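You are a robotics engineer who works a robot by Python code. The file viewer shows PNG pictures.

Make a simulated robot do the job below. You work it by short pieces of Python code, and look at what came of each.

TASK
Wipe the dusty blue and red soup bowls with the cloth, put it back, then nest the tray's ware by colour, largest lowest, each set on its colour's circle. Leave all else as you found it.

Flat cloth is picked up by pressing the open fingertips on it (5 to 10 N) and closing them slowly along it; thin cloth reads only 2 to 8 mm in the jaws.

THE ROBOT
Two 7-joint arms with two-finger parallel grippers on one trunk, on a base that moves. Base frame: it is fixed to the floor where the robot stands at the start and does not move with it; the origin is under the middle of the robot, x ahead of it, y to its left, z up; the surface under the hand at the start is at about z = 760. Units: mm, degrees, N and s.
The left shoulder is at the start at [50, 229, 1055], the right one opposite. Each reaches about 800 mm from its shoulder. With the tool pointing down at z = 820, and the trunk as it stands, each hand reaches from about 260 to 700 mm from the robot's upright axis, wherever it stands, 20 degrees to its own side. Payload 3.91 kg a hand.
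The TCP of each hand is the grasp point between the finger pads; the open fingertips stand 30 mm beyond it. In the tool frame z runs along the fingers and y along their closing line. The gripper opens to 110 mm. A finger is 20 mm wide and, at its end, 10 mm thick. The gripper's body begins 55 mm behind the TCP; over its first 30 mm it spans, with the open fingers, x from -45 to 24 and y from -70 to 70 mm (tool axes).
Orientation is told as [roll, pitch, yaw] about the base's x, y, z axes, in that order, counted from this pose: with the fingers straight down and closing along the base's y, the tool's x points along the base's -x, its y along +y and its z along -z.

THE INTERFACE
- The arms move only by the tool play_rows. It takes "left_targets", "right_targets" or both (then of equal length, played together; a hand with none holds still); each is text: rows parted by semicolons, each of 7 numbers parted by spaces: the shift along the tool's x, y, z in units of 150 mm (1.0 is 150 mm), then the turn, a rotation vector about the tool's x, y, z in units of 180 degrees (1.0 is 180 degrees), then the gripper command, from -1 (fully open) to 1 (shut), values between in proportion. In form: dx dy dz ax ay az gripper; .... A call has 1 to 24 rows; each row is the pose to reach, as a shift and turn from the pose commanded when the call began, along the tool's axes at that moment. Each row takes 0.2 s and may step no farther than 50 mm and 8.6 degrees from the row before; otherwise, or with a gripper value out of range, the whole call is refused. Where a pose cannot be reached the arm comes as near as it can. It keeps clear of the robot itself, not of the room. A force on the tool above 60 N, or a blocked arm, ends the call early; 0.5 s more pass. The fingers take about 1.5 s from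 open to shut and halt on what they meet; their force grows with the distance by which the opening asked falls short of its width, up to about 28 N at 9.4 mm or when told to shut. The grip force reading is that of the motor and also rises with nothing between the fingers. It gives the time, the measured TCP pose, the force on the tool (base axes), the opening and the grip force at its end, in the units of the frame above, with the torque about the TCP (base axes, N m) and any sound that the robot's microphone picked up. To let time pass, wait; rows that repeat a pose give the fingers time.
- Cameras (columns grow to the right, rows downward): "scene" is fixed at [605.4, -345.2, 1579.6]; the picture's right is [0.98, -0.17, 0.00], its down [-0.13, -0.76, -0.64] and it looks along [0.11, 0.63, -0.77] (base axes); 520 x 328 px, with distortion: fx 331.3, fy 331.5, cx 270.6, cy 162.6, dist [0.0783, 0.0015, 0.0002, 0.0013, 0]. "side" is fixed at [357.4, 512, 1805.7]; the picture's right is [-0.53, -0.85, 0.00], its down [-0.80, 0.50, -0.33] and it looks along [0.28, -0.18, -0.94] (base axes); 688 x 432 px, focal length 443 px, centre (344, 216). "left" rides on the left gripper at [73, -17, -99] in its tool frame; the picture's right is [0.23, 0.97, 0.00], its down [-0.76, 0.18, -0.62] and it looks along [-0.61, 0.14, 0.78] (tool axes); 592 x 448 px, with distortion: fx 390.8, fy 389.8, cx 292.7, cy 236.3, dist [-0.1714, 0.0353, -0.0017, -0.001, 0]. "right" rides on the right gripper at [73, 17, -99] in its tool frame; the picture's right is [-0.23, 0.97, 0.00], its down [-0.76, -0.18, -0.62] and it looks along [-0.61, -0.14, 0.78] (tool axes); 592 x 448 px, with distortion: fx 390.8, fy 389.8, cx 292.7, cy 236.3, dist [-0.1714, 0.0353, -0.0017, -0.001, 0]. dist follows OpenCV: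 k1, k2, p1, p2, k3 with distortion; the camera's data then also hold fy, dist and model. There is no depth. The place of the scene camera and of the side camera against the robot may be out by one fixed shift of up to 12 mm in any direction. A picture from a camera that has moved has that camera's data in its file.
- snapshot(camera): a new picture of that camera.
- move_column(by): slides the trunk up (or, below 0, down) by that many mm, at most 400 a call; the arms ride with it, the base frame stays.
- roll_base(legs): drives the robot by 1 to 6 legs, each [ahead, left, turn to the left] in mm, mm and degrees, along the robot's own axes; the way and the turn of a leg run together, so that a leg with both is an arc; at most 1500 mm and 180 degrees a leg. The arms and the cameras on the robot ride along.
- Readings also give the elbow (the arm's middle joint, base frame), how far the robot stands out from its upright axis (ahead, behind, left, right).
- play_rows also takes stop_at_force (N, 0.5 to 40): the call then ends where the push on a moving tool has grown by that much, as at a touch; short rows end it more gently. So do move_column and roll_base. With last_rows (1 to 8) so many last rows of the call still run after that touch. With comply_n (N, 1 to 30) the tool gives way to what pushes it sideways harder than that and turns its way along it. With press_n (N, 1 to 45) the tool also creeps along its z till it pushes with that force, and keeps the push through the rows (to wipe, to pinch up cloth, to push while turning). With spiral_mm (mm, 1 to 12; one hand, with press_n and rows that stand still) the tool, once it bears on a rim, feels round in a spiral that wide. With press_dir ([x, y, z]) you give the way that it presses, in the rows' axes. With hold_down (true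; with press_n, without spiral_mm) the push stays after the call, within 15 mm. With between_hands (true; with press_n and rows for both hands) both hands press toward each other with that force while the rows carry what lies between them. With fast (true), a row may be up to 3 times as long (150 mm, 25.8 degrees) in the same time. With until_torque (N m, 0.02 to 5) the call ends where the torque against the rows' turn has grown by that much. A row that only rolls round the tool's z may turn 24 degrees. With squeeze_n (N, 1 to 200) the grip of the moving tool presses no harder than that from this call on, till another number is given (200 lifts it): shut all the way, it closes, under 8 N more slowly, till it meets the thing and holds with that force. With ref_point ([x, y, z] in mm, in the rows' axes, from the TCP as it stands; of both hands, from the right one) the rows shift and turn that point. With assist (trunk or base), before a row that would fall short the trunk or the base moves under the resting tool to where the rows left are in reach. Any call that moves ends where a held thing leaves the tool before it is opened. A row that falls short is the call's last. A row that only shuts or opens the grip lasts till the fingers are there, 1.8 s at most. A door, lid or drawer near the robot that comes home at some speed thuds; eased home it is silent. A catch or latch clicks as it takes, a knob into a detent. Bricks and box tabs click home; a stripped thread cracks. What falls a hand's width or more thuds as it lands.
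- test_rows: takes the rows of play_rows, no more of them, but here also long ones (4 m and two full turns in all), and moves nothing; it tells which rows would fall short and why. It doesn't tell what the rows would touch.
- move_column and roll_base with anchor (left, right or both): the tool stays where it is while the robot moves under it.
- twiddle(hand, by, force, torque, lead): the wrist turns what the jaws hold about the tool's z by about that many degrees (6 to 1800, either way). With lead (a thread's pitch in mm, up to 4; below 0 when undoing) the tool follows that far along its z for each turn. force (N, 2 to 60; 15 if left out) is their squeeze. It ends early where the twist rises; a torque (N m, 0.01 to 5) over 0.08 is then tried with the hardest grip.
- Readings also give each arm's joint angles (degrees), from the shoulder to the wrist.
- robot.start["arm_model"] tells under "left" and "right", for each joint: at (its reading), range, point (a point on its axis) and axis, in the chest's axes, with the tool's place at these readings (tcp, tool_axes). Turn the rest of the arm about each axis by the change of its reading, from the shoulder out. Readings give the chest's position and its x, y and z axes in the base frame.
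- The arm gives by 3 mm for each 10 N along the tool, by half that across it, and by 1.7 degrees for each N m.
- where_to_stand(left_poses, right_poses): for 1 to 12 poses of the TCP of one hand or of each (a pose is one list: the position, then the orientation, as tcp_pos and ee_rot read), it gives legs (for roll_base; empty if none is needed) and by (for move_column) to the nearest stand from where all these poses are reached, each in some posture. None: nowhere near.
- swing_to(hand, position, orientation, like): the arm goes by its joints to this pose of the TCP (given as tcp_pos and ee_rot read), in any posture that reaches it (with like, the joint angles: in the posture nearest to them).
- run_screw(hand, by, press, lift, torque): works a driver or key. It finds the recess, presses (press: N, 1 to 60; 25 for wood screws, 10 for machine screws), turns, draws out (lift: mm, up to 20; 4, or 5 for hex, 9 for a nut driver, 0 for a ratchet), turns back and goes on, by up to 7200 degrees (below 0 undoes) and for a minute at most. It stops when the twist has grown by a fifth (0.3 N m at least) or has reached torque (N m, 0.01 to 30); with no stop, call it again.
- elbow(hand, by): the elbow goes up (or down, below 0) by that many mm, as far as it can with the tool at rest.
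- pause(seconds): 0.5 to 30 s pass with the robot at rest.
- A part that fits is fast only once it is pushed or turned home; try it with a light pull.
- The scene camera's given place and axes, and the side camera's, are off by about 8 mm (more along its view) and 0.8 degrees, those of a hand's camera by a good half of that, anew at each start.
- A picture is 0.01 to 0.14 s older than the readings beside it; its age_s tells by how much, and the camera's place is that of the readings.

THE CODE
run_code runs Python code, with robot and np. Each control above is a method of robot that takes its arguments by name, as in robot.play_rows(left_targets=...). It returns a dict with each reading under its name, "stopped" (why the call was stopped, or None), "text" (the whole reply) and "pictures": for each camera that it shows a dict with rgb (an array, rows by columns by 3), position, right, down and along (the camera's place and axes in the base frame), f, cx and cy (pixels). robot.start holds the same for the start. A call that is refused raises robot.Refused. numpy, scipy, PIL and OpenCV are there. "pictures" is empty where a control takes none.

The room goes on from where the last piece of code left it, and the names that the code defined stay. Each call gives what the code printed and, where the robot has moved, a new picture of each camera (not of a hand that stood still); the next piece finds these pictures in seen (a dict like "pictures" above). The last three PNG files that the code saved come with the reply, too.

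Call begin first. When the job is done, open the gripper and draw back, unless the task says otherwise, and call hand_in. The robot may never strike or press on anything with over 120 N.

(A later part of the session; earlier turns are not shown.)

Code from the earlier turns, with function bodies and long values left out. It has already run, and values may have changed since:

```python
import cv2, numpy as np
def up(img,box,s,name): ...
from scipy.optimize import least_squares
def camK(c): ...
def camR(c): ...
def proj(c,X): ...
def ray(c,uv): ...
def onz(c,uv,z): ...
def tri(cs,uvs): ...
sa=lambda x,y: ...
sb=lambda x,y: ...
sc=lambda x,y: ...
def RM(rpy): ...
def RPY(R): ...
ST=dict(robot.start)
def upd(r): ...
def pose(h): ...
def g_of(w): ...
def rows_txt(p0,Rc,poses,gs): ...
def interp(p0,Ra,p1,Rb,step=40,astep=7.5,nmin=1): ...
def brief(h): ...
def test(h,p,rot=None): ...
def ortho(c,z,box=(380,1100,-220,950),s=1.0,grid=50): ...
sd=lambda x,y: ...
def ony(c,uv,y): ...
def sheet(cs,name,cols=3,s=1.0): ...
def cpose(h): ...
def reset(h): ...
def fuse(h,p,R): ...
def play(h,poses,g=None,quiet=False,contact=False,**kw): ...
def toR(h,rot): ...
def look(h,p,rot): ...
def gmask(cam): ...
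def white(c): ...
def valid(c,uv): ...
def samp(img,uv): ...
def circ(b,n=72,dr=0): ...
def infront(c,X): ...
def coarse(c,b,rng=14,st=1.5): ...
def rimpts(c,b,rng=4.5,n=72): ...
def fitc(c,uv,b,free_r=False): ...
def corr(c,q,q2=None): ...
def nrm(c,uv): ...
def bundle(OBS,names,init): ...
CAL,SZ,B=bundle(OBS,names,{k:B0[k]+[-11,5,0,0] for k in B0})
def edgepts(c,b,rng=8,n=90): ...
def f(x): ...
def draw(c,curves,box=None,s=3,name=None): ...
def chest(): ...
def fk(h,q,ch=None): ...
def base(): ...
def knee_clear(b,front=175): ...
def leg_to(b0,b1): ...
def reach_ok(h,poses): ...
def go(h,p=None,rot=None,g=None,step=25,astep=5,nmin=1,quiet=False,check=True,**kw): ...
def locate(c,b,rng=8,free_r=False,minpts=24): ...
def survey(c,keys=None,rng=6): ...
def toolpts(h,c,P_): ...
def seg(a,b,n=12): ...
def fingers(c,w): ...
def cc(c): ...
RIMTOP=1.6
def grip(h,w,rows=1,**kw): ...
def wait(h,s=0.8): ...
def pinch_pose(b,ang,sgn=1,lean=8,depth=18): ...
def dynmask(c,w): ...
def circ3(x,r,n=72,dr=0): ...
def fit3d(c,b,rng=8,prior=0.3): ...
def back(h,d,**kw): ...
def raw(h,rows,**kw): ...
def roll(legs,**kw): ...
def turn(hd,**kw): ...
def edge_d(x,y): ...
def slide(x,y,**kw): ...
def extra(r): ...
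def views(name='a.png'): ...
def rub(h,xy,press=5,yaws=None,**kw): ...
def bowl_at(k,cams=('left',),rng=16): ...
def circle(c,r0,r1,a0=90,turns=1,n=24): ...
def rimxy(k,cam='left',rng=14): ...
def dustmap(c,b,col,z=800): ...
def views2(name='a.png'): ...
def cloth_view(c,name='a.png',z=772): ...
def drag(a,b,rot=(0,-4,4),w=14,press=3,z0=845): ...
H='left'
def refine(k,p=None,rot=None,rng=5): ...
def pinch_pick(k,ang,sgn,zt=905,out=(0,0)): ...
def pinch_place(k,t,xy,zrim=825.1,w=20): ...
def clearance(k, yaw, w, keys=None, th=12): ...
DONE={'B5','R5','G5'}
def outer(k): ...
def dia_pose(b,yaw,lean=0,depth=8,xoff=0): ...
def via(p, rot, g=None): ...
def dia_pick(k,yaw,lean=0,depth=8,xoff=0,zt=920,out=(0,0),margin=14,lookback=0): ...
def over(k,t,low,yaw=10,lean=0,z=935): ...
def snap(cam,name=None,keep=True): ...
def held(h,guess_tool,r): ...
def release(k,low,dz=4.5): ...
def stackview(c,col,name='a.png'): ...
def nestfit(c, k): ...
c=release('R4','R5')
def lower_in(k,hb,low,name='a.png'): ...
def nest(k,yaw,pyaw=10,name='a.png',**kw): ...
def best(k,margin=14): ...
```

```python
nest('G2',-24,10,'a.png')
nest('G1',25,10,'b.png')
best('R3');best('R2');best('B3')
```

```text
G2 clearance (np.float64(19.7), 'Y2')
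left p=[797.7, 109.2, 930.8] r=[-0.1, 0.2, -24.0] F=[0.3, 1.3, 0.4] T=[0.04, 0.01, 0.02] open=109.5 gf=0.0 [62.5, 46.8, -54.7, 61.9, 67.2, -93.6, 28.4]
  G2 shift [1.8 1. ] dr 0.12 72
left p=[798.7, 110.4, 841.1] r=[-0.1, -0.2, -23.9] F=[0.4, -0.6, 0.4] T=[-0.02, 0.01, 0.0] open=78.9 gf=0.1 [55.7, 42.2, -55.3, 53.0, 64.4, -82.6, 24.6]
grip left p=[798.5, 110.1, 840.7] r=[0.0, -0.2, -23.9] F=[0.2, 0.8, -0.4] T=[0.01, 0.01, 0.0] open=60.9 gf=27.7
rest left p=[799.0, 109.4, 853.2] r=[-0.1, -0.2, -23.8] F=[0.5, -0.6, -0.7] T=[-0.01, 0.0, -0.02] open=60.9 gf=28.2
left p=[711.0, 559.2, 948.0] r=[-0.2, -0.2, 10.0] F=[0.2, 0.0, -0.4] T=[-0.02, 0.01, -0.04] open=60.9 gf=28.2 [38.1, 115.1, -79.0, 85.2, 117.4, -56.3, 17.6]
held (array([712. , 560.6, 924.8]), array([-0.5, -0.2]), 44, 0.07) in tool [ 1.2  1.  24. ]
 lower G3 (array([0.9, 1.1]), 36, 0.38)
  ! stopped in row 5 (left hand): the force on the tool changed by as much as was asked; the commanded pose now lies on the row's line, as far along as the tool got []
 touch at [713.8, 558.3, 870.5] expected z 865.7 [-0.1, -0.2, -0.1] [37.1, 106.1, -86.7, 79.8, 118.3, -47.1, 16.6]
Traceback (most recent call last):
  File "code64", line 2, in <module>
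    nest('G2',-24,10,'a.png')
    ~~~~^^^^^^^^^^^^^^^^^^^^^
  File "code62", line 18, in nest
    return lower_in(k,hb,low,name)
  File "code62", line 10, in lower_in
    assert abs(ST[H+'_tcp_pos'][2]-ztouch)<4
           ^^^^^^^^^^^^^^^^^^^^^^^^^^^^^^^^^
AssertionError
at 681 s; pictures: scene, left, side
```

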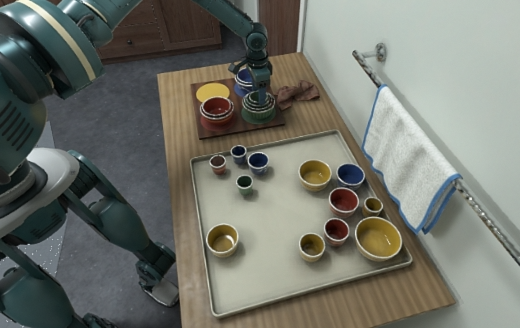

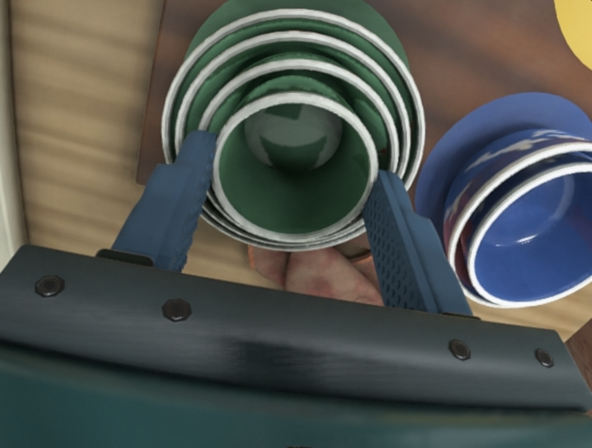

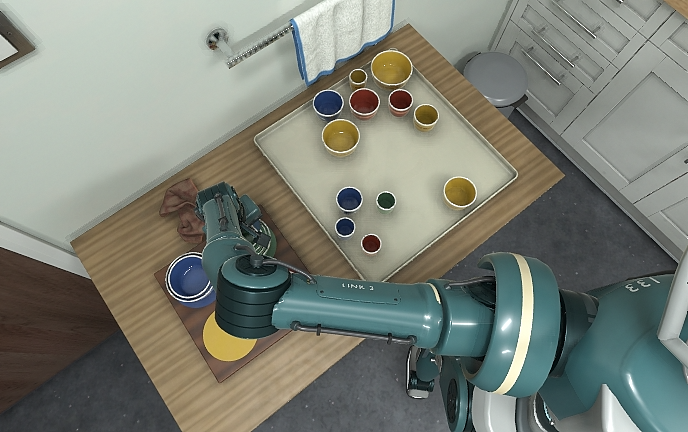

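```python
wait(H); c=cc(snap(H)); print(c['tcp'][0].round(1),cpose(H)[0].round(1))
hb=held(H,[1.2,1,24],B['G2'][3])
for k in('G5','G4','G3'): print(k,B[k].round(1),nestfit(c,k))
up(c['rgb'],(140,0,460,280),4,'a.png')
```

```text
rest left p=[713.8, 558.3, 870.5] r=[-0.1, -0.1, 10.0] F=[0.2, 0.0, 0.5] T=[0.01, 0.0, 0.04] open=60.9 gf=27.5
[712.5 560.2 869.8] [713.8 558.3 870.5]
held (array([711.4, 560.8, 846.1]), array([-0.3, -0.2]), 44, 0.06) in tool [ 1.   0.9 23.7]
G5 [711.7 558.9 825.1  54.4] (array([710.83676904, 560.1904396 , 826.49137515,  54.38553107]), 41, 0.13)
G4 [710.7 558.1 830.1  46.5] (array([710.07041308, 560.60728678, 828.16393781,  46.47184303]), 48, 0.36)
G3 [711.9 559.4 835.1  38.5] (array([709.35954662, 561.32747601, 838.14025131,  38.50294426]), 47, 0.12)
at 682 s; pictures: scene, side, a.png
```

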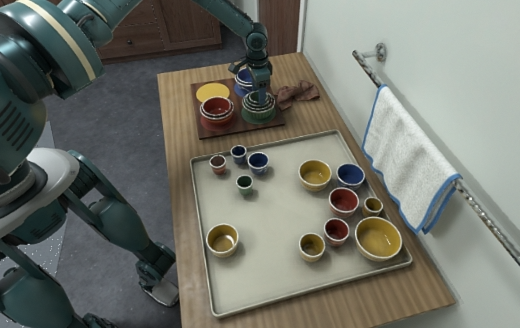

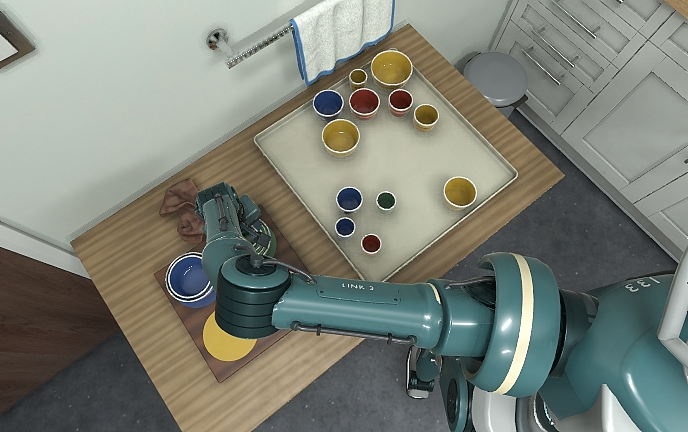

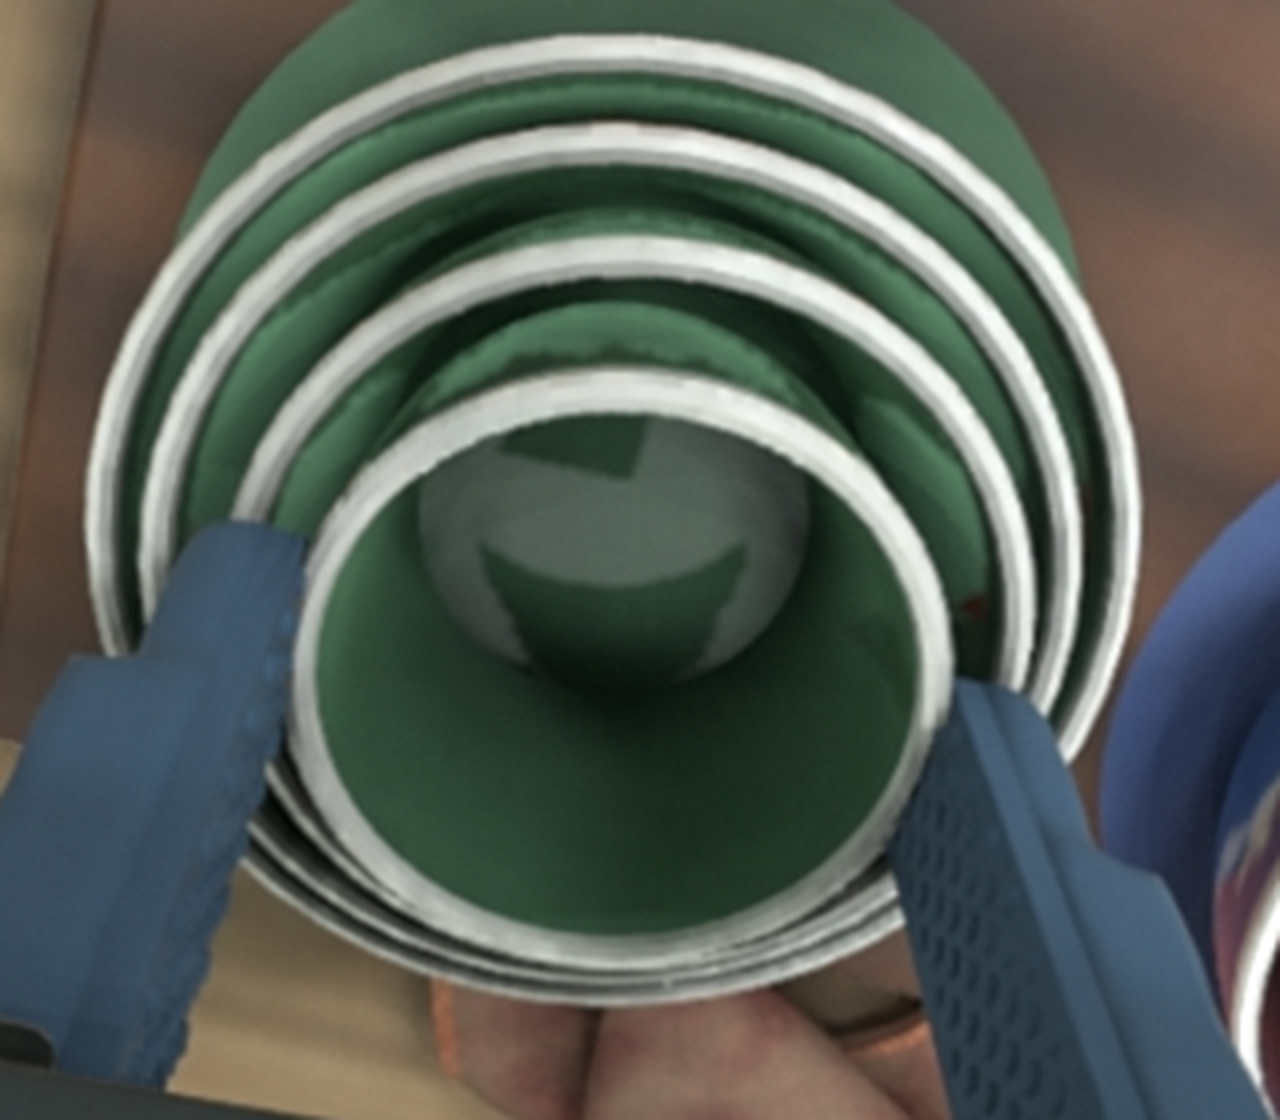

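```python
ZL={5:826.5,4:831.7,3:836.9,2:842.1,1:847.3}
for k in DONE: B[k][2]=ZL[int(k[1])]
def finish(k,low,name='a.png'):
    c=release(k,low,5.2); a=nestfit(c,low); b=nestfit(c,k)
    print(' nested',k,b[0].round(1),b[1:],'in',a[0].round(1),a[1:],'diff',(b[0]-a[0])[:3].round(1))
    B[k][:2]=B[low][:2]+0 if b[1]<20 else onz(c,proj(c,b[0][:3]),B[k][2])[0][:2]
    return stackview(c,k[0],name)
def lower_in(k,hb,low,name='a.png'):
    t,f=hb; assert np.abs(f[1]).max()<4,'tilted'
    p,R=cpose(H); q=B[low][:3]-R@t; ztouch=B[low][2]+RIMTOP+30-0.5
    go(H,[q[0],q[1],ztouch+50],step=10,quiet=True)
    r=go(H,[q[0],q[1],ztouch+7],step=4,stop_at_force=2.5,quiet=True); assert not r['stopped'],'early touch'
    r=go(H,[q[0],q[1],ztouch-6],step=1,stop_at_force=2.5,quiet=True); assert r['stopped'],'no touch'
    print(' touch at',ST[H+'_tcp_pos'],'expected z',round(ztouch,1),ST[H+'_force'],ST[H+'_joint angles'])
    assert abs(ST[H+'_tcp_pos'][2]-ztouch)<4.5
    return finish(k,low,name)
B['G3'][:2]=[711,560]
finish('G2','G3','a.png')
nest('G1',25,10,'b.png')
best('R3');best('R2');best('B3')
```

```text
grip left p=[712.5, 559.5, 872.5] r=[-0.1, -0.1, 10.0] F=[-0.1, 0.1, 0.0] T=[-0.01, 0.03, 0.04] open=70.1 gf=0.0
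 nested G2 [712.1 558.7 847.   30.5] (72, 0.06) in [710.4 560.2 834.8  38.5] (72, 0.51) diff [ 1.7 -1.5 12.2]
G1 clearance (np.float64(34.0), 'B2')
left p=[622.4, 229.0, 929.7] r=[0.0, -0.1, 25.0] F=[-0.7, 1.0, -0.2] T=[0.03, 0.01, -0.02] open=109.9 gf=0.2 [32.3, 83.5, -45.8, 119.6, 78.5, -81.3, 103.3]
  G1 shift [ 1.2 -0.1] dr 0.12 72
left p=[622.8, 229.3, 840.2] r=[0.1, 0.1, 25.1] F=[-0.3, 0.4, -0.2] T=[0.02, 0.02, 0.01] open=62.8 gf=0.2 [25.2, 76.6, -51.3, 112.0, 68.3, -71.8, 102.7]
grip left p=[622.8, 229.2, 840.7] r=[0.1, 0.1, 25.1] F=[-0.2, 0.3, -0.2] T=[0.01, 0.01, 0.01] open=45.4 gf=28.3
rest left p=[623.0, 230.2, 850.8] r=[0.1, 0.1, 25.1] F=[-0.3, 0.6, -1.3] T=[-0.02, 0.02, -0.02] open=45.4 gf=28.3
left p=[712.5, 559.7, 955.1] r=[-0.1, 0.2, 10.2] F=[0.7, -0.5, -0.7] T=[0.0, 0.0, -0.03] open=45.4 gf=28.1 [40.0, 115.1, -78.8, 84.6, 116.4, -58.6, 17.9]
held (array([711.9, 559.1, 932.3]), array([-0.8, -1.1]), 37, 0.03) in tool [ 0.1  0.8 23.1]
 lower G2 (array([-2.4, -1.7]), 45, 0.34)
  ! stopped in row 5 (left hand): the force on the tool changed by as much as was asked; the commanded pose now lies on the row's line, as far along as the tool got []
 touch at [712.7, 558.0, 877.0] expected z 873.2 [-0.9, -0.5, 0.2] [39.1, 106.4, -87.2, 79.8, 117.3, -48.6, 17.2]
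grip left p=[714.0, 558.2, 877.5] r=[-0.2, 0.1, 10.3] F=[0.3, 1.2, 0.2] T=[-0.01, -0.04, 0.01] open=54.4 gf=0.2
 nested G1 [713.1 559.7 853.2  22.6] (72, 0.04) in [713.  559.4 838.7  30.5] (72, 0.54) diff [ 0.1  0.3 14.5]
R3 [(-60, 3.1), (-45, -5.6), (-30, -5.6), (-15, -5.8), (0, 2.5), (15, 9.3), (30, 9.8), (45, 0.4), (60, -6.6), (75, -6.2)]
R2 [(-60, -6.1), (-45, -3.6), (-30, 3.0), (-15, 2.2), (0, 7.5), (15, 16.9), (30, 4.8), (45, -3.8), (60, -6.4), (75, -6.1)]
B3 [(-60, 3.1), (-45, -5.6), (-30, -5.6), (-15, -5.8), (0, 2.5), (15, 16.2), (30, 16.6), (45, 3.0), (60, -5.5), (75, -5.9)]
at 712 s; pictures: scene, left, side, a.png, b.png
```

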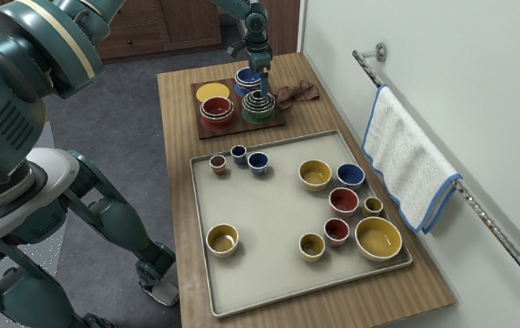

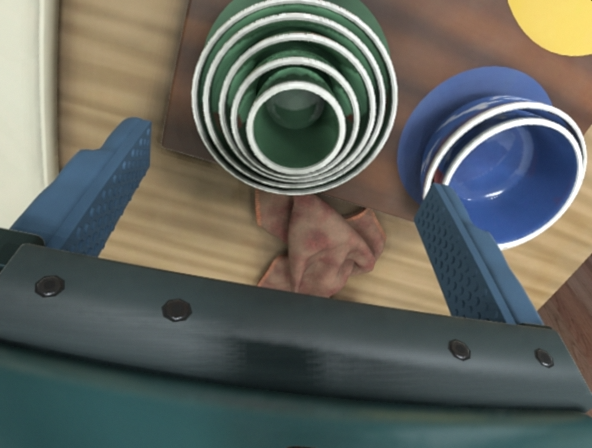

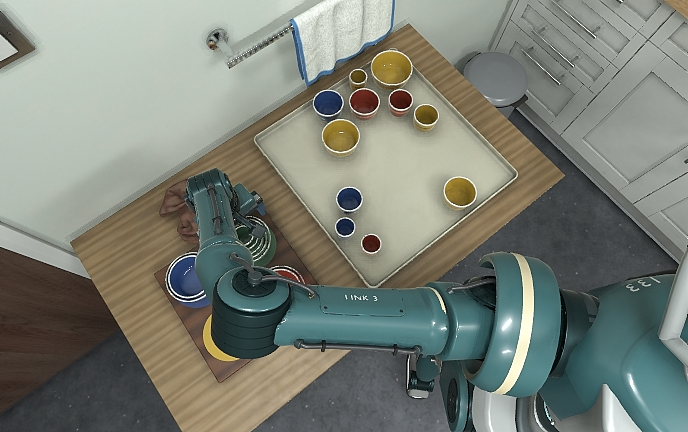

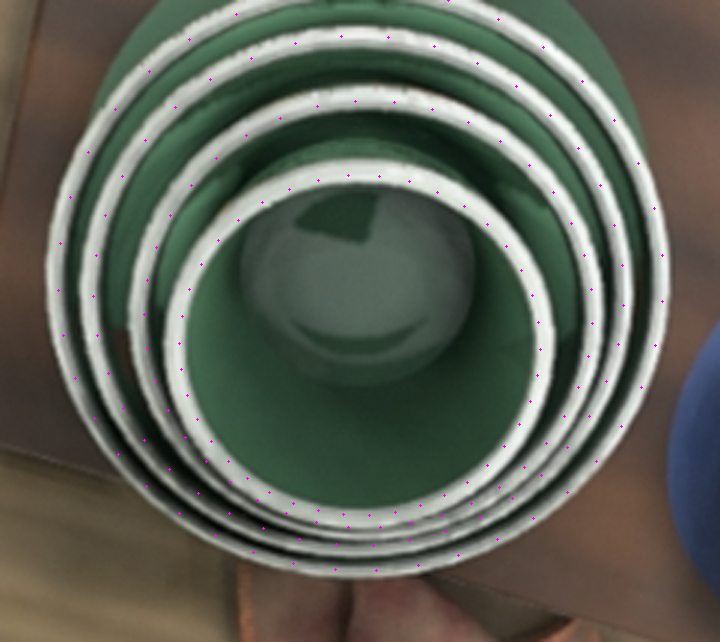

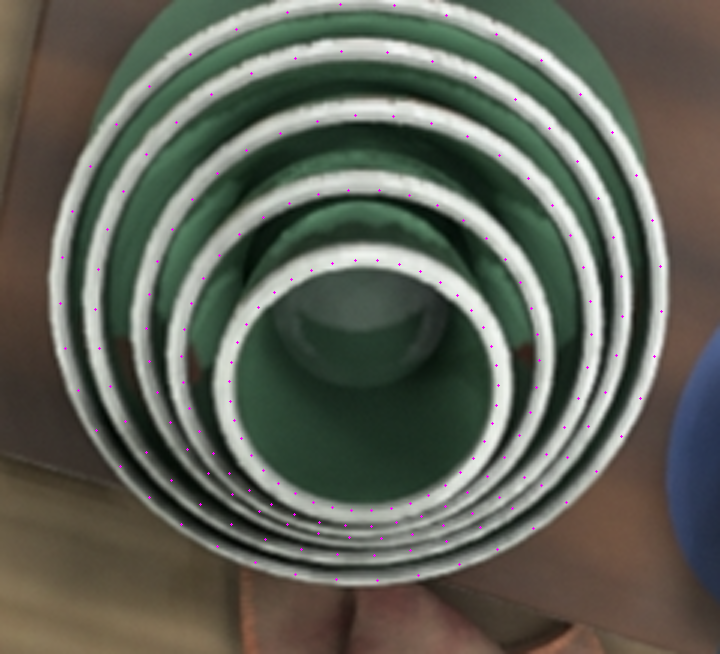

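```python
ZL={5:825.5,4:832,3:838.6,2:845.2,1:851.8}
for k in DONE: B[k][2]=ZL[int(k[1])]
def finish(k,low,name='a.png'):
    c=release(k,low,6.6); a=nestfit(c,low); b=nestfit(c,k)
    print(' nested',k,b[0].round(1),b[1:],'in',a[0].round(1),a[1:],'diff',(b[0]-a[0])[:3].round(1))
    B[k][:2]=B[low][:2]+0 if b[1]<20 else onz(c,proj(c,b[0][:3]),B[k][2])[0][:2]
    return stackview(c,k[0],name)
via([720,300,960],[0,0,0])
slide(85,190); turn(-50)
def standA(): slide(108,200)
def standB(): slide(122,35)
standB()
c1=look(H,[770,150,930],[0,-35,0]); survey(c1,[k for k in B if k not in DONE])
c2=look(H,[790,260,930],[0,-35,-30])
sheet([c1,c2],'a.png',2,1.5); print(ST['left_joint angles'])
```

```text
left p=[719.3, 301.5, 960.5] r=[0.3, 0.1, 0.1] F=[-0.3, -0.6, -0.1] T=[0.02, 0.0, 0.0] open=109.9 gf=0.0 [38.8, 89.5, -48.3, 100.5, 87.8, -81.1, 54.7]
base [ 84.7 190.5 -43.6] knee clear 76.0 None [] 1205.0
base [ 86.4 190.2 -50. ] knee clear 78.0 None [] 1205.7
base [124.  34. -50.] knee clear 54.0 None [] 1205.3
left p=[770.3, 149.9, 930.5] r=[0.1, -35.1, 0.1] F=[0.9, -0.3, 0.3] T=[-0.01, -0.01, -0.05] open=109.9 gf=0.1
  Y4 [1.5 1.5] dr 0.21 72 0.18
  R3 [1.  1.3] dr 0.03 72 0.18
  R2 [0.6 1.2] dr 0.05 53 0.22
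left p=[788.0, 260.6, 928.8] r=[-0.4, -34.8, -29.6] F=[0.6, -0.1, -0.1] T=[0.0, -0.01, 0.04] open=109.9 gf=0.1
[19.1, 118.3, -79.9, 100.8, 35.7, 7.0, 77.1]
at 724 s; pictures: scene, right, left, side, a.png
```

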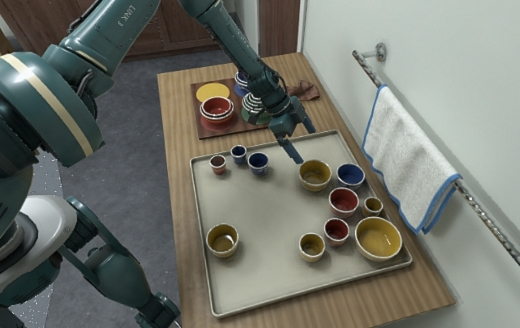

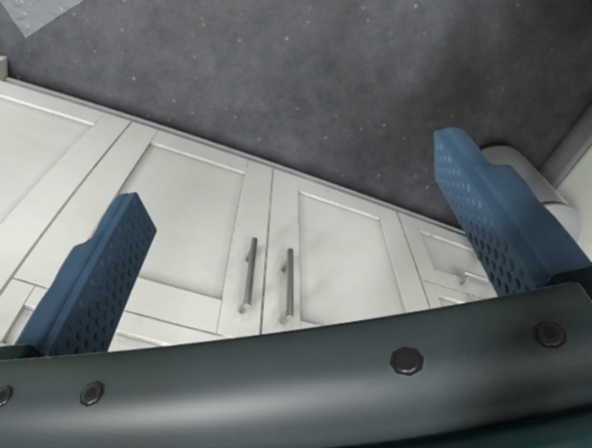

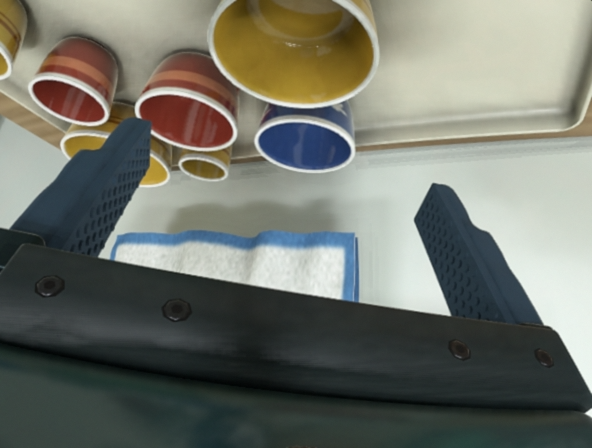

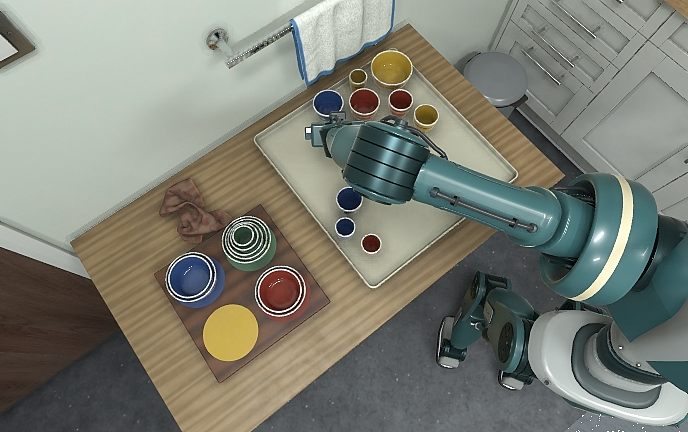

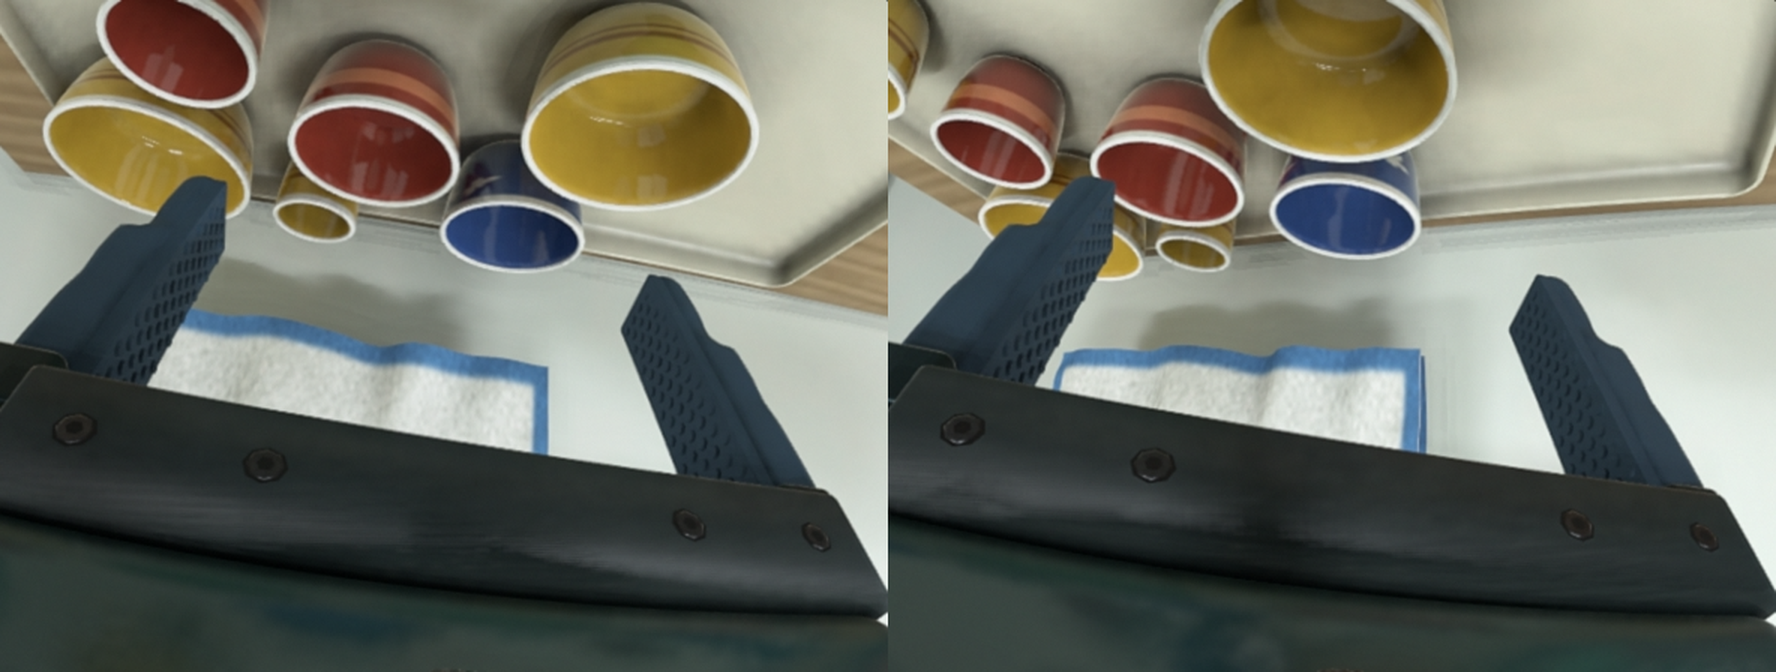

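```python
X,e=tri([cc(c1),cc(c2)],[np.array([365.3,244.5]),np.array([355,233.])]); print(X.round(0),e)
print(onz(cc(c1),[[365,244.5],[330,238],[300,234],[275,229],[255,231],[230,226],[200,217],[175,211],[150,209],[128,205]],X[2]).round(0))
go(H,[790,240,975],step=10)
for i,pt in enumerate(np.linspace(-35,0,6)[1:]):
    go(H,[790,240-16*(i+1),975],[0,pt,-30+10*(i+1)],astep=2.5,step=10)
```

```text
[965. 247. 873.] [array([-0.,  0.]), array([ 0. , -0.1])]
[[965. 247. 873.]
 [965. 214. 873.]
 [969. 188. 873.]
 [968. 166. 873.]
 [984. 150. 873.]
 [983. 127. 873.]
 [973. 101. 873.]
 [969.  79. 873.]
 [976.  57. 873.]
 [977.  38. 873.]]
left p=[789.1, 239.9, 974.5] r=[-0.4, -34.7, -29.6] F=[0.6, 1.1, -0.8] T=[-0.01, -0.03, 0.02] open=109.9 gf=0.1 [9.9, 126.0, -71.0, 105.2, 37.2, 8.6, 82.4]
left p=[789.1, 224.2, 973.9] r=[-0.1, -28.2, -19.8] F=[0.1, -0.8, 0.6] T=[0.02, -0.05, 0.01] open=109.9 gf=0.0 [-9.3, 131.9, -58.7, 106.9, 44.5, 5.9, 94.9]
left p=[791.6, 208.2, 975.8] r=[0.0, -21.4, -9.9] F=[0.2, 0.1, 0.8] T=[0.01, -0.02, -0.04] open=109.9 gf=0.0 [-29.0, 142.5, -52.2, 105.4, 51.6, 13.4, 110.8]
left p=[790.0, 193.1, 975.6] r=[0.2, -14.2, -0.2] F=[0.0, -0.9, -0.3] T=[-0.01, -0.03, 0.03] open=109.9 gf=0.1 [-35.8, 146.7, -48.4, 101.4, 28.3, 19.6, 149.3]
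left p=[790.4, 178.4, 974.8] r=[-0.4, -7.8, 9.0] F=[-0.7, 0.0, -0.5] T=[0.01, -0.02, -0.01] open=109.9 gf=0.0 [-38.4, 146.7, -45.4, 96.2, 16.4, 28.3, 171.8]
Traceback (most recent call last):
  File "code68", line 6, in <module>
    go(H,[790,240-16*(i+1),975],[0,pt,-30+10*(i+1)],astep=2.5,step=10)
    ~~^^^^^^^^^^^^^^^^^^^^^^^^^^^^^^^^^^^^^^^^^^^^^^^^^^^^^^^^^^^^^^^^
  File "code16", line 26, in go
    if not ok: raise RuntimeError(t)
               ^^^^^^^^^^^^^^^^^^^^^
RuntimeError: left hand would fall short: row 2, 3, 4, 5 (row 2: joint 2, 7 at its end (1 is at the shoulder); short by 6.0 mm and 3.0 degrees; another posture of the arm reaches the last pose; with assist the robot looks for a place from which the rows are in reach)
at 731 s; pictures: scene, left, side
```

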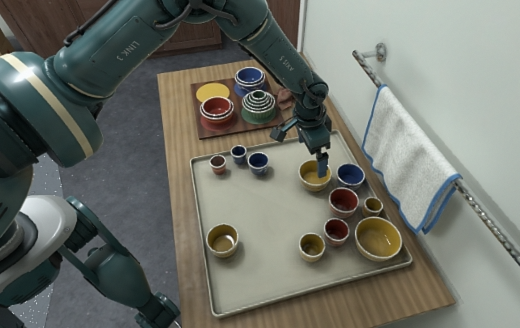

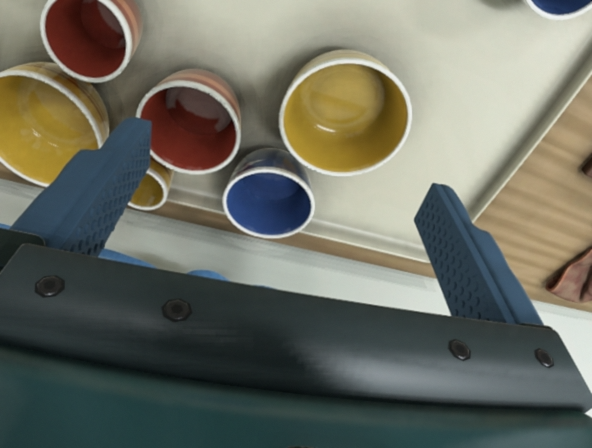

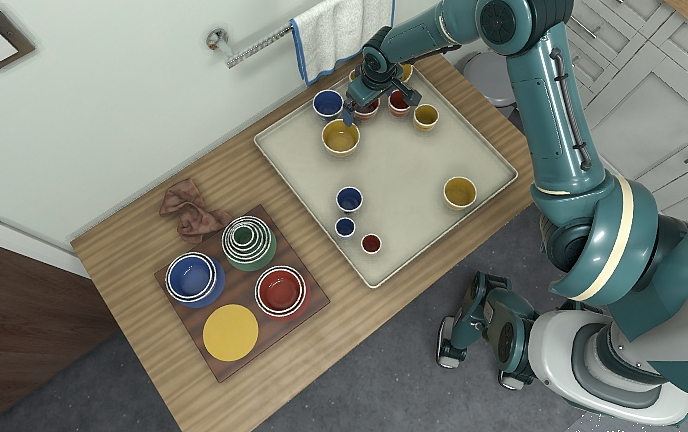

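```python
print(ST['left_elbow'])
for p,rot in [([760,190,1000],[0,-15,-10]),([700,190,1030],[0,-15,-30]),([660,160,1040],[0,-15,-40]),([640,120,1040],[0,-10,-40])]:
    print(p,rot,test(H,p,rot))
```

```text
[577.5, 132.3, 1392.9]
[760, 190, 1000] [0, -15, -10] every row is in reach
[700, 190, 1030] [0, -15, -30] every row is in reach
[660, 160, 1040] [0, -15, -40] every row is in reach
[640, 120, 1040] [0, -10, -40] left hand would fall short: row 2, 3 (row 2: joint 2, 7 at its end (1 is at the shoulder); short by 51.0 mm and 13.0 degrees; another posture of the arm reaches the last pose; with assist the robot looks for a place from which the rows are in reach)
at 731 s; pictures: scene, side
```

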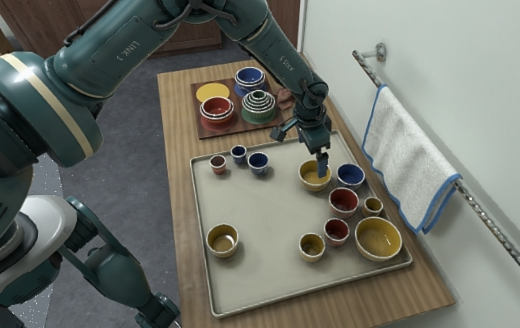

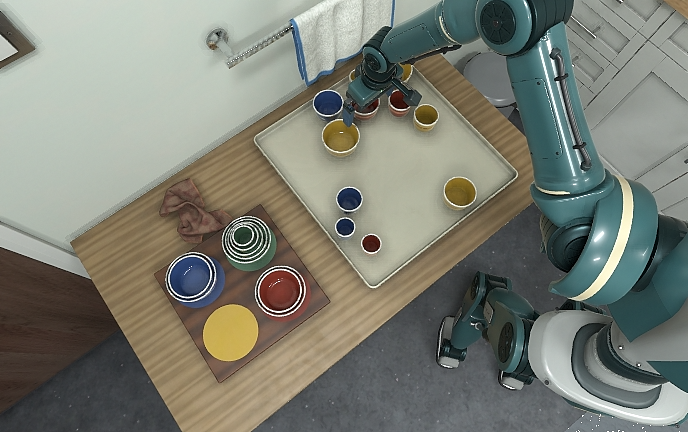

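```python
go(H,[690,190,1030],[0,-15,-30],step=15,astep=3)
q0=np.array(ST['left_joint angles']); q1=np.array([48,85,-52,112,88,-88,55.])
for s in np.linspace(0,1,9):
    p,R,pts,_=fk(H,q0+(q1-q0)*s); print(round(s,2),p.round(0),RPY(R).round(0),'elbow',pts[3].round(0),'wrist',pts[5].round(0))
```

```text
left p=[688.8, 192.4, 1026.6] r=[0.0, -15.5, -31.0] F=[-0.5, 0.4, 0.9] T=[0.03, 0.01, 0.03] open=109.9 gf=0.0 [0.6, 147.0, -59.2, 123.7, -19.7, 17.2, 152.4]
0.0 [ 689.  193. 1026.] [  0. -16. -31.] elbow [ 476.  255. 1456.] wrist [ 645.  219. 1209.]
0.12 [ 736.  156. 1030.] [ -5. -32. -26.] elbow [ 486.  293. 1428.] wrist [ 653.  215. 1191.]
0.25 [ 776.  138. 1037.] [ -8. -44. -17.] elbow [ 497.  323. 1395.] wrist [ 660.  203. 1173.]
0.38 [ 804.  134. 1037.] [-11. -49.  -7.] elbow [ 510.  345. 1359.] wrist [ 668.  185. 1159.]
0.5 [ 814.  131. 1023.] [-10. -48.   1.] elbow [ 525.  357. 1320.] wrist [ 675.  161. 1149.]
0.62 [ 805.  120. 1001.] [ -5. -41.   3.] elbow [ 540.  359. 1281.] wrist [ 681.  132. 1145.]
0.75 [776.  95. 980.] [ -1. -28.   0.] elbow [ 557.  352. 1245.] wrist [ 685.   98. 1147.]
0.88 [731.  60. 971.] [  1. -13.  -8.] elbow [ 575.  335. 1212.] wrist [ 687.   62. 1156.]
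1.0 [676.  23. 982.] [ -1.   2. -21.] elbow [ 592.  310. 1185.] wrist [ 684.   24. 1172.]
at 734 s; pictures: scene, left, side
```

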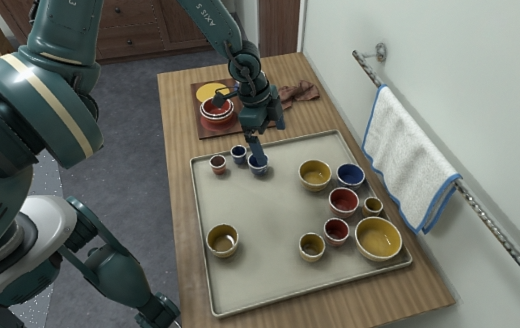

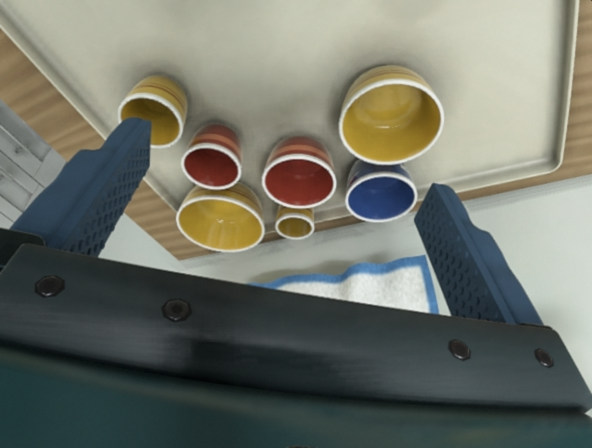

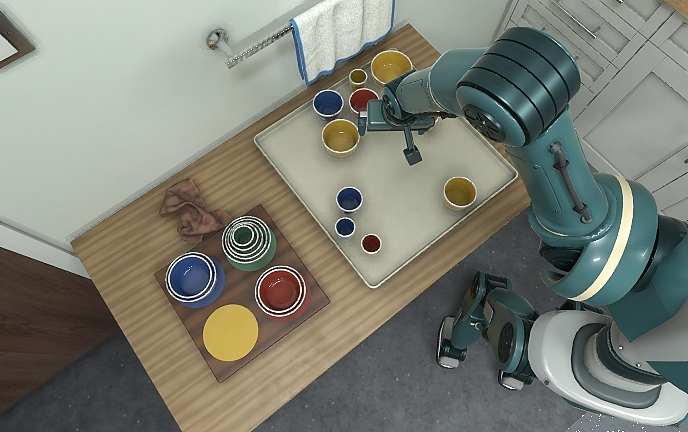

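```python
r=upd(robot.swing_to(hand='left',position=[672,30,1000],orientation=[0,0,-21],like=[float(x) for x in q1])); reset('left')
print(r['stopped'],extra(r),brief(H),ST['left_joint angles'],ST['left_elbow'])
p,R=dia_pose(B['R3'],22); print(test(H,p+[0,0,90],R))
```

```text
None [] left p=[671.6, 29.7, 999.9] r=[0.0, 0.1, -21.0] F=[-0.8, -0.1, 0.3] T=[0.0, -0.03, 0.0] open=109.9 gf=0.0 [40.2, 87.2, -41.6, 115.6, 87.6, -89.7, 56.4] [587.1, 320.8, 1193.6]
every row is in reach
at 737 s; pictures: scene, left, side
```

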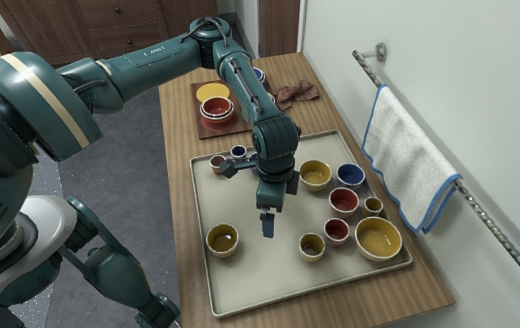

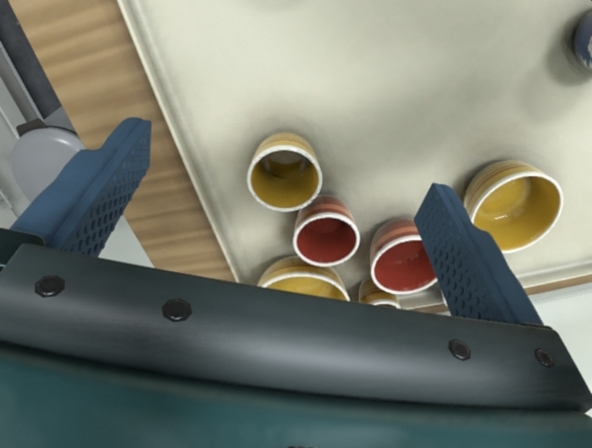

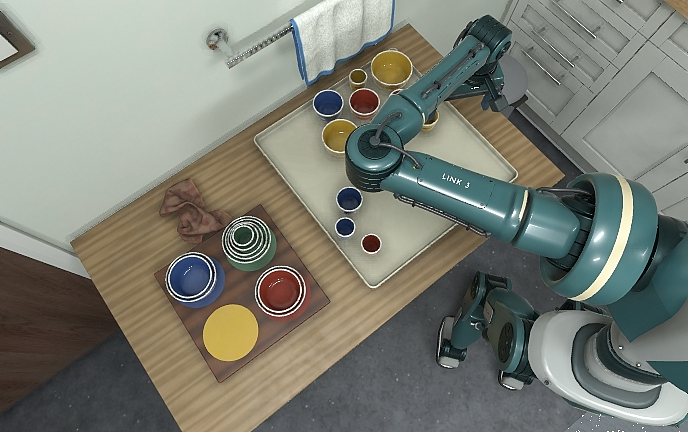

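```python
go(H,[820,110,940],[0,0,15])
t=dia_pick('R3',20,zt=None,margin=12)
p,R=cpose(H); go(H,[p[0]-6,p[1],900],step=10,quiet=True); go(H,[800,110,945],step=15)
```

```text
left p=[821.0, 110.9, 940.2] r=[-0.1, -0.1, 15.0] F=[1.0, 0.7, -0.6] T=[0.01, -0.01, -0.03] open=109.9 gf=0.1 [36.7, 82.3, -43.3, 79.3, 85.1, -82.4, 59.6]
R3 clearance (np.float64(10.4), 'Y4')
left p=[881.1, 123.4, 929.3] r=[0.3, 0.2, 19.9] F=[0.0, -0.4, 1.2] T=[0.01, -0.02, -0.01] open=109.9 gf=0.0 [46.7, 70.5, -42.3, 55.7, 75.6, -87.9, 49.7]
  R3 shift [-0.3  2.1] dr 0.1 72
left p=[882.2, 125.8, 839.6] r=[-0.5, -0.2, 19.9] F=[-0.4, 0.9, -0.1] T=[0.01, 0.01, 0.02] open=93.0 gf=0.1 [40.5, 63.6, -42.6, 46.1, 75.0, -76.8, 45.4]
grip left p=[882.3, 125.6, 839.7] r=[-0.5, -0.2, 19.9] F=[-0.1, 0.2, 0.1] T=[-0.01, 0.0, -0.02] open=78.6 gf=27.8
rest left p=[882.0, 125.3, 851.0] r=[-0.5, -0.2, 19.9] F=[-0.5, 0.3, -1.2] T=[0.0, 0.0, 0.02] open=78.6 gf=27.9
left p=[798.7, 108.2, 946.6] r=[-0.2, -0.1, 20.1] F=[-0.1, 0.7, -1.0] T=[0.0, -0.03, -0.01] open=78.6 gf=27.7 [31.6, 86.0, -40.8, 85.8, 87.2, -80.4, 68.4]
at 750 s; pictures: scene, left, side
```

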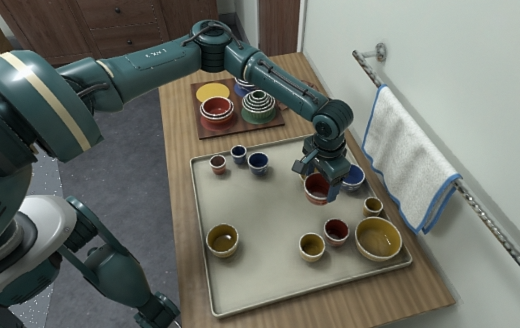

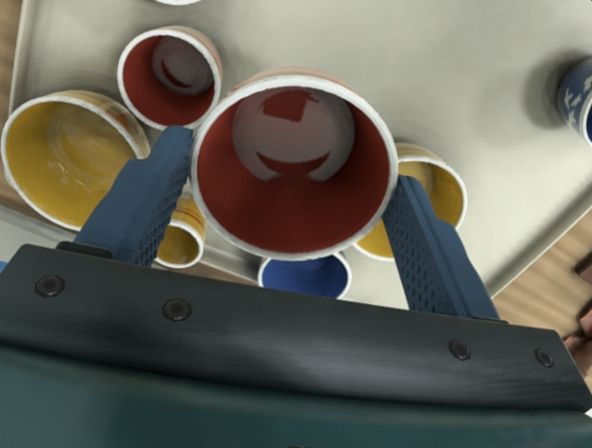

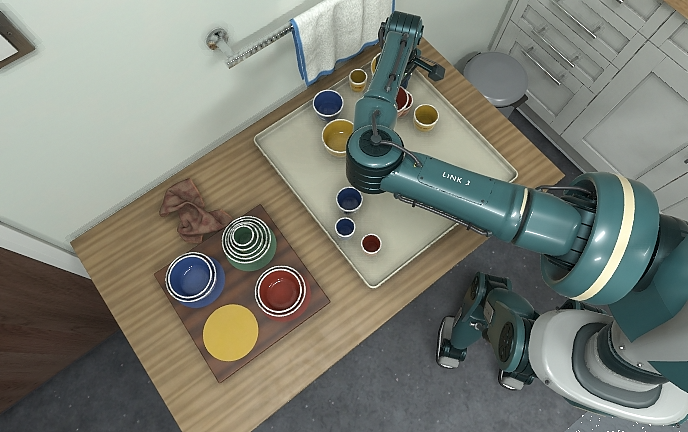

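```python
def turn(hd,**kw):
    b=base(); k=min(knee_clear(np.array([b[0],b[1],a])) for a in np.linspace(b[2],hd,20)[1:]); assert k>=47,k
    return roll([[0,0,float(hd-b[2])]],**kw)
def standA(): slide(108,190)
def standB(): slide(121,45)
standA(); turn(-44)
hb=over('R3',t,'R4',10,z=B['R4'][2]+112)
lower_in('R3',hb,'R4','a.png')
best('R2',12)
```

```text
base [104.9 190.4 -50. ] knee clear 59.0 None [] 1207.2
base [104.9 189.9 -44.1] knee clear 56.0 None [] 1207.2
left p=[565.4, 549.7, 946.7] r=[0.0, 0.0, 10.1] F=[-0.2, 1.1, -1.4] T=[-0.03, -0.02, 0.0] open=78.6 gf=28.3 [37.6, 134.3, -93.9, 115.7, 112.4, -38.2, 23.3]
held (array([566.6, 549.9, 923.6]), array([-0.7, -0.6]), 49, 0.06) in tool [-0.9  1.  23.4]
 lower R4 (array([ 0.7, -1.1]), 37, 0.16)
  ! stopped in row 10 (left hand): the force on the tool changed by as much as was asked; the commanded pose now lies on the row's line, as far along as the tool got []
 touch at [567.1, 550.9, 862.9] expected z 863.1 [1.0, -0.2, 0.4] [36.0, 120.5, -102.4, 109.1, 106.4, -26.2, 29.1]
grip left p=[567.3, 549.9, 864.3] r=[0.0, 0.0, 10.1] F=[0.2, -1.2, 0.3] T=[-0.02, -0.03, 0.02] open=87.8 gf=0.1
 nested R3 [567.5 552.9 839.3  38.5] (72, 0.04) in [566.7 551.6 834.2  46.5] (71, 0.1) diff [0.8 1.2 5. ]
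R2 [(-60, -5.1), (-45, -2.9), (-30, 6.8), (-15, 19.4), (0, 29.0), (15, 17.0), (30, 5.3), (45, -3.0), (60, -5.4), (75, -5.1)]
at 767 s; pictures: scene, right, left, side, a.png
```

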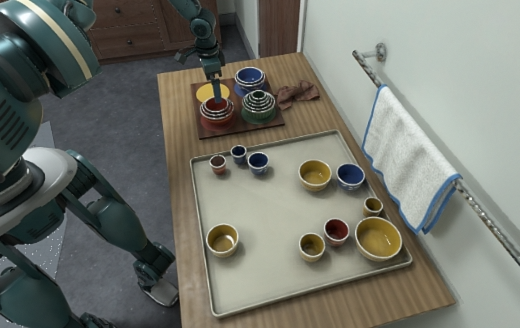

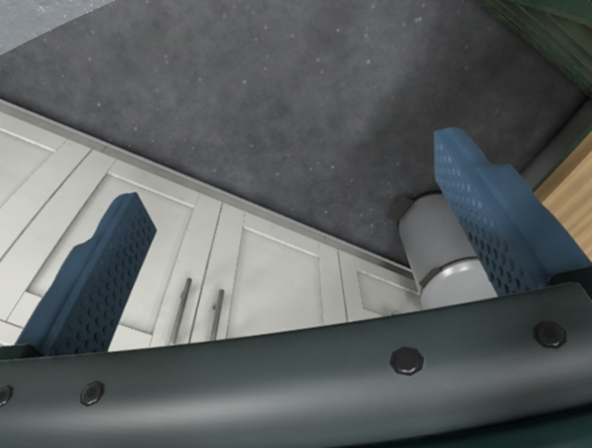

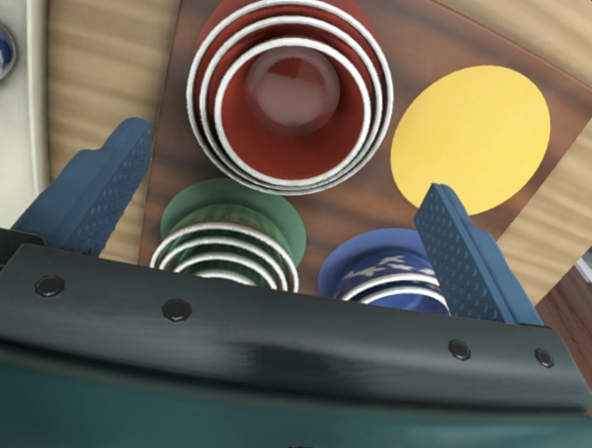

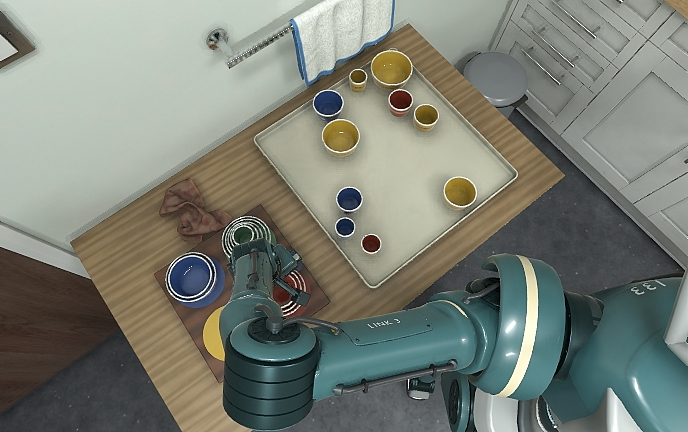

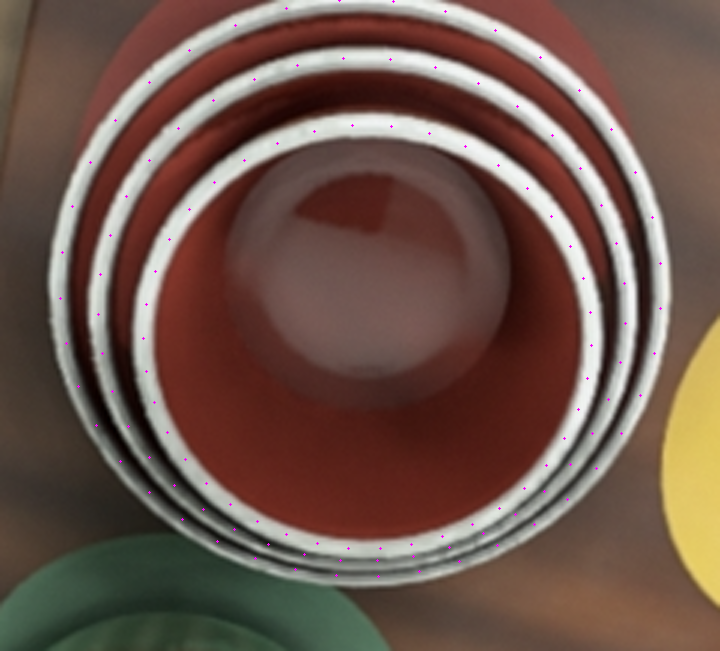

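```python
via([740,290,950],[0,0,0]); standB()
t=dia_pick('R2',0,zt=None)
p,R=cpose(H); go(H,[p[0],p[1],900],step=10,quiet=True); go(H,[770,120,950],step=15,quiet=True)
standA()
hb=over('R2',t,'R3',10,z=B['R3'][2]+112)
lower_in('R2',hb,'R3','a.png')
best('R1')
```

```text
left p=[740.1, 291.3, 948.8] r=[0.0, 0.1, -0.1] F=[0.0, 1.1, 0.0] T=[0.01, 0.01, -0.02] open=109.6 gf=0.0 [32.0, 83.7, -39.3, 93.8, 84.2, -83.3, 52.0]
base [120.9  45.6 -44.1] knee clear 53.0 None [] 1207.7
R2 clearance (np.float64(29.1), 'Y5')
left p=[837.5, 39.9, 930.6] r=[0.0, 0.2, -0.2] F=[-0.7, 0.5, -0.1] T=[0.01, -0.01, 0.0] open=109.6 gf=0.0 [54.3, 53.4, -42.8, 61.5, 64.0, -94.5, 42.5]
  R2 shift [1.3 2.2] dr 0.12 72
left p=[837.5, 43.0, 839.3] r=[-0.1, 0.0, -0.1] F=[0.7, 0.4, 0.9] T=[0.02, 0.0, 0.02] open=78.9 gf=0.0 [48.0, 48.4, -43.4, 52.4, 61.7, -83.4, 38.5]
grip left p=[837.5, 43.2, 839.0] r=[0.0, 0.0, -0.2] F=[0.4, 0.0, -0.1] T=[0.02, -0.01, 0.03] open=61.3 gf=27.8
rest left p=[836.7, 44.3, 852.0] r=[0.0, 0.0, -0.2] F=[-0.1, -0.1, -0.9] T=[-0.01, -0.02, 0.01] open=61.3 gf=28.3
base [107.5 187.5 -44. ] knee clear 54.0 None [] 1205.6
left p=[566.7, 552.5, 951.0] r=[0.3, 0.0, 10.1] F=[-0.9, 0.8, -0.8] T=[0.03, 0.05, -0.01] open=61.3 gf=28.0 [36.7, 135.3, -93.2, 115.8, 113.6, -38.3, 22.1]
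held (array([565.7, 553.3, 926.5]), array([-1.6, -0.5]), 44, 0.09) in tool [ 0.4  1.1 24. ]
 lower R3 (array([-0.4, -0.5]), 41, 0.08)
  ! stopped in row 11 (left hand): the force on the tool changed by as much as was asked; the commanded pose now lies on the row's line, as far along as the tool got []
 touch at [569.2, 551.7, 869.9] expected z 869.7 [-0.7, 0.3, 0.4] [34.6, 121.9, -101.0, 110.0, 107.3, -26.5, 28.5]
grip left p=[567.8, 551.1, 871.0] r=[0.1, 0.1, 10.2] F=[-0.7, 0.4, 0.3] T=[0.0, 0.0, 0.01] open=70.5 gf=0.0
 nested R2 [566.1 551.  845.6  30.5] (72, 0.03) in [566.  551.3 840.3  38.5] (72, 0.11) diff [ 0.  -0.3  5.3]
R1 [(-60, 3.9), (-45, 4.3), (-30, 11.3), (-15, 21.7), (0, 31.5), (15, 40.1), (30, 41.8), (45, 33.2), (60, 23.9), (75, 13.2)]
at 800 s; pictures: scene, right, side, a.png
```

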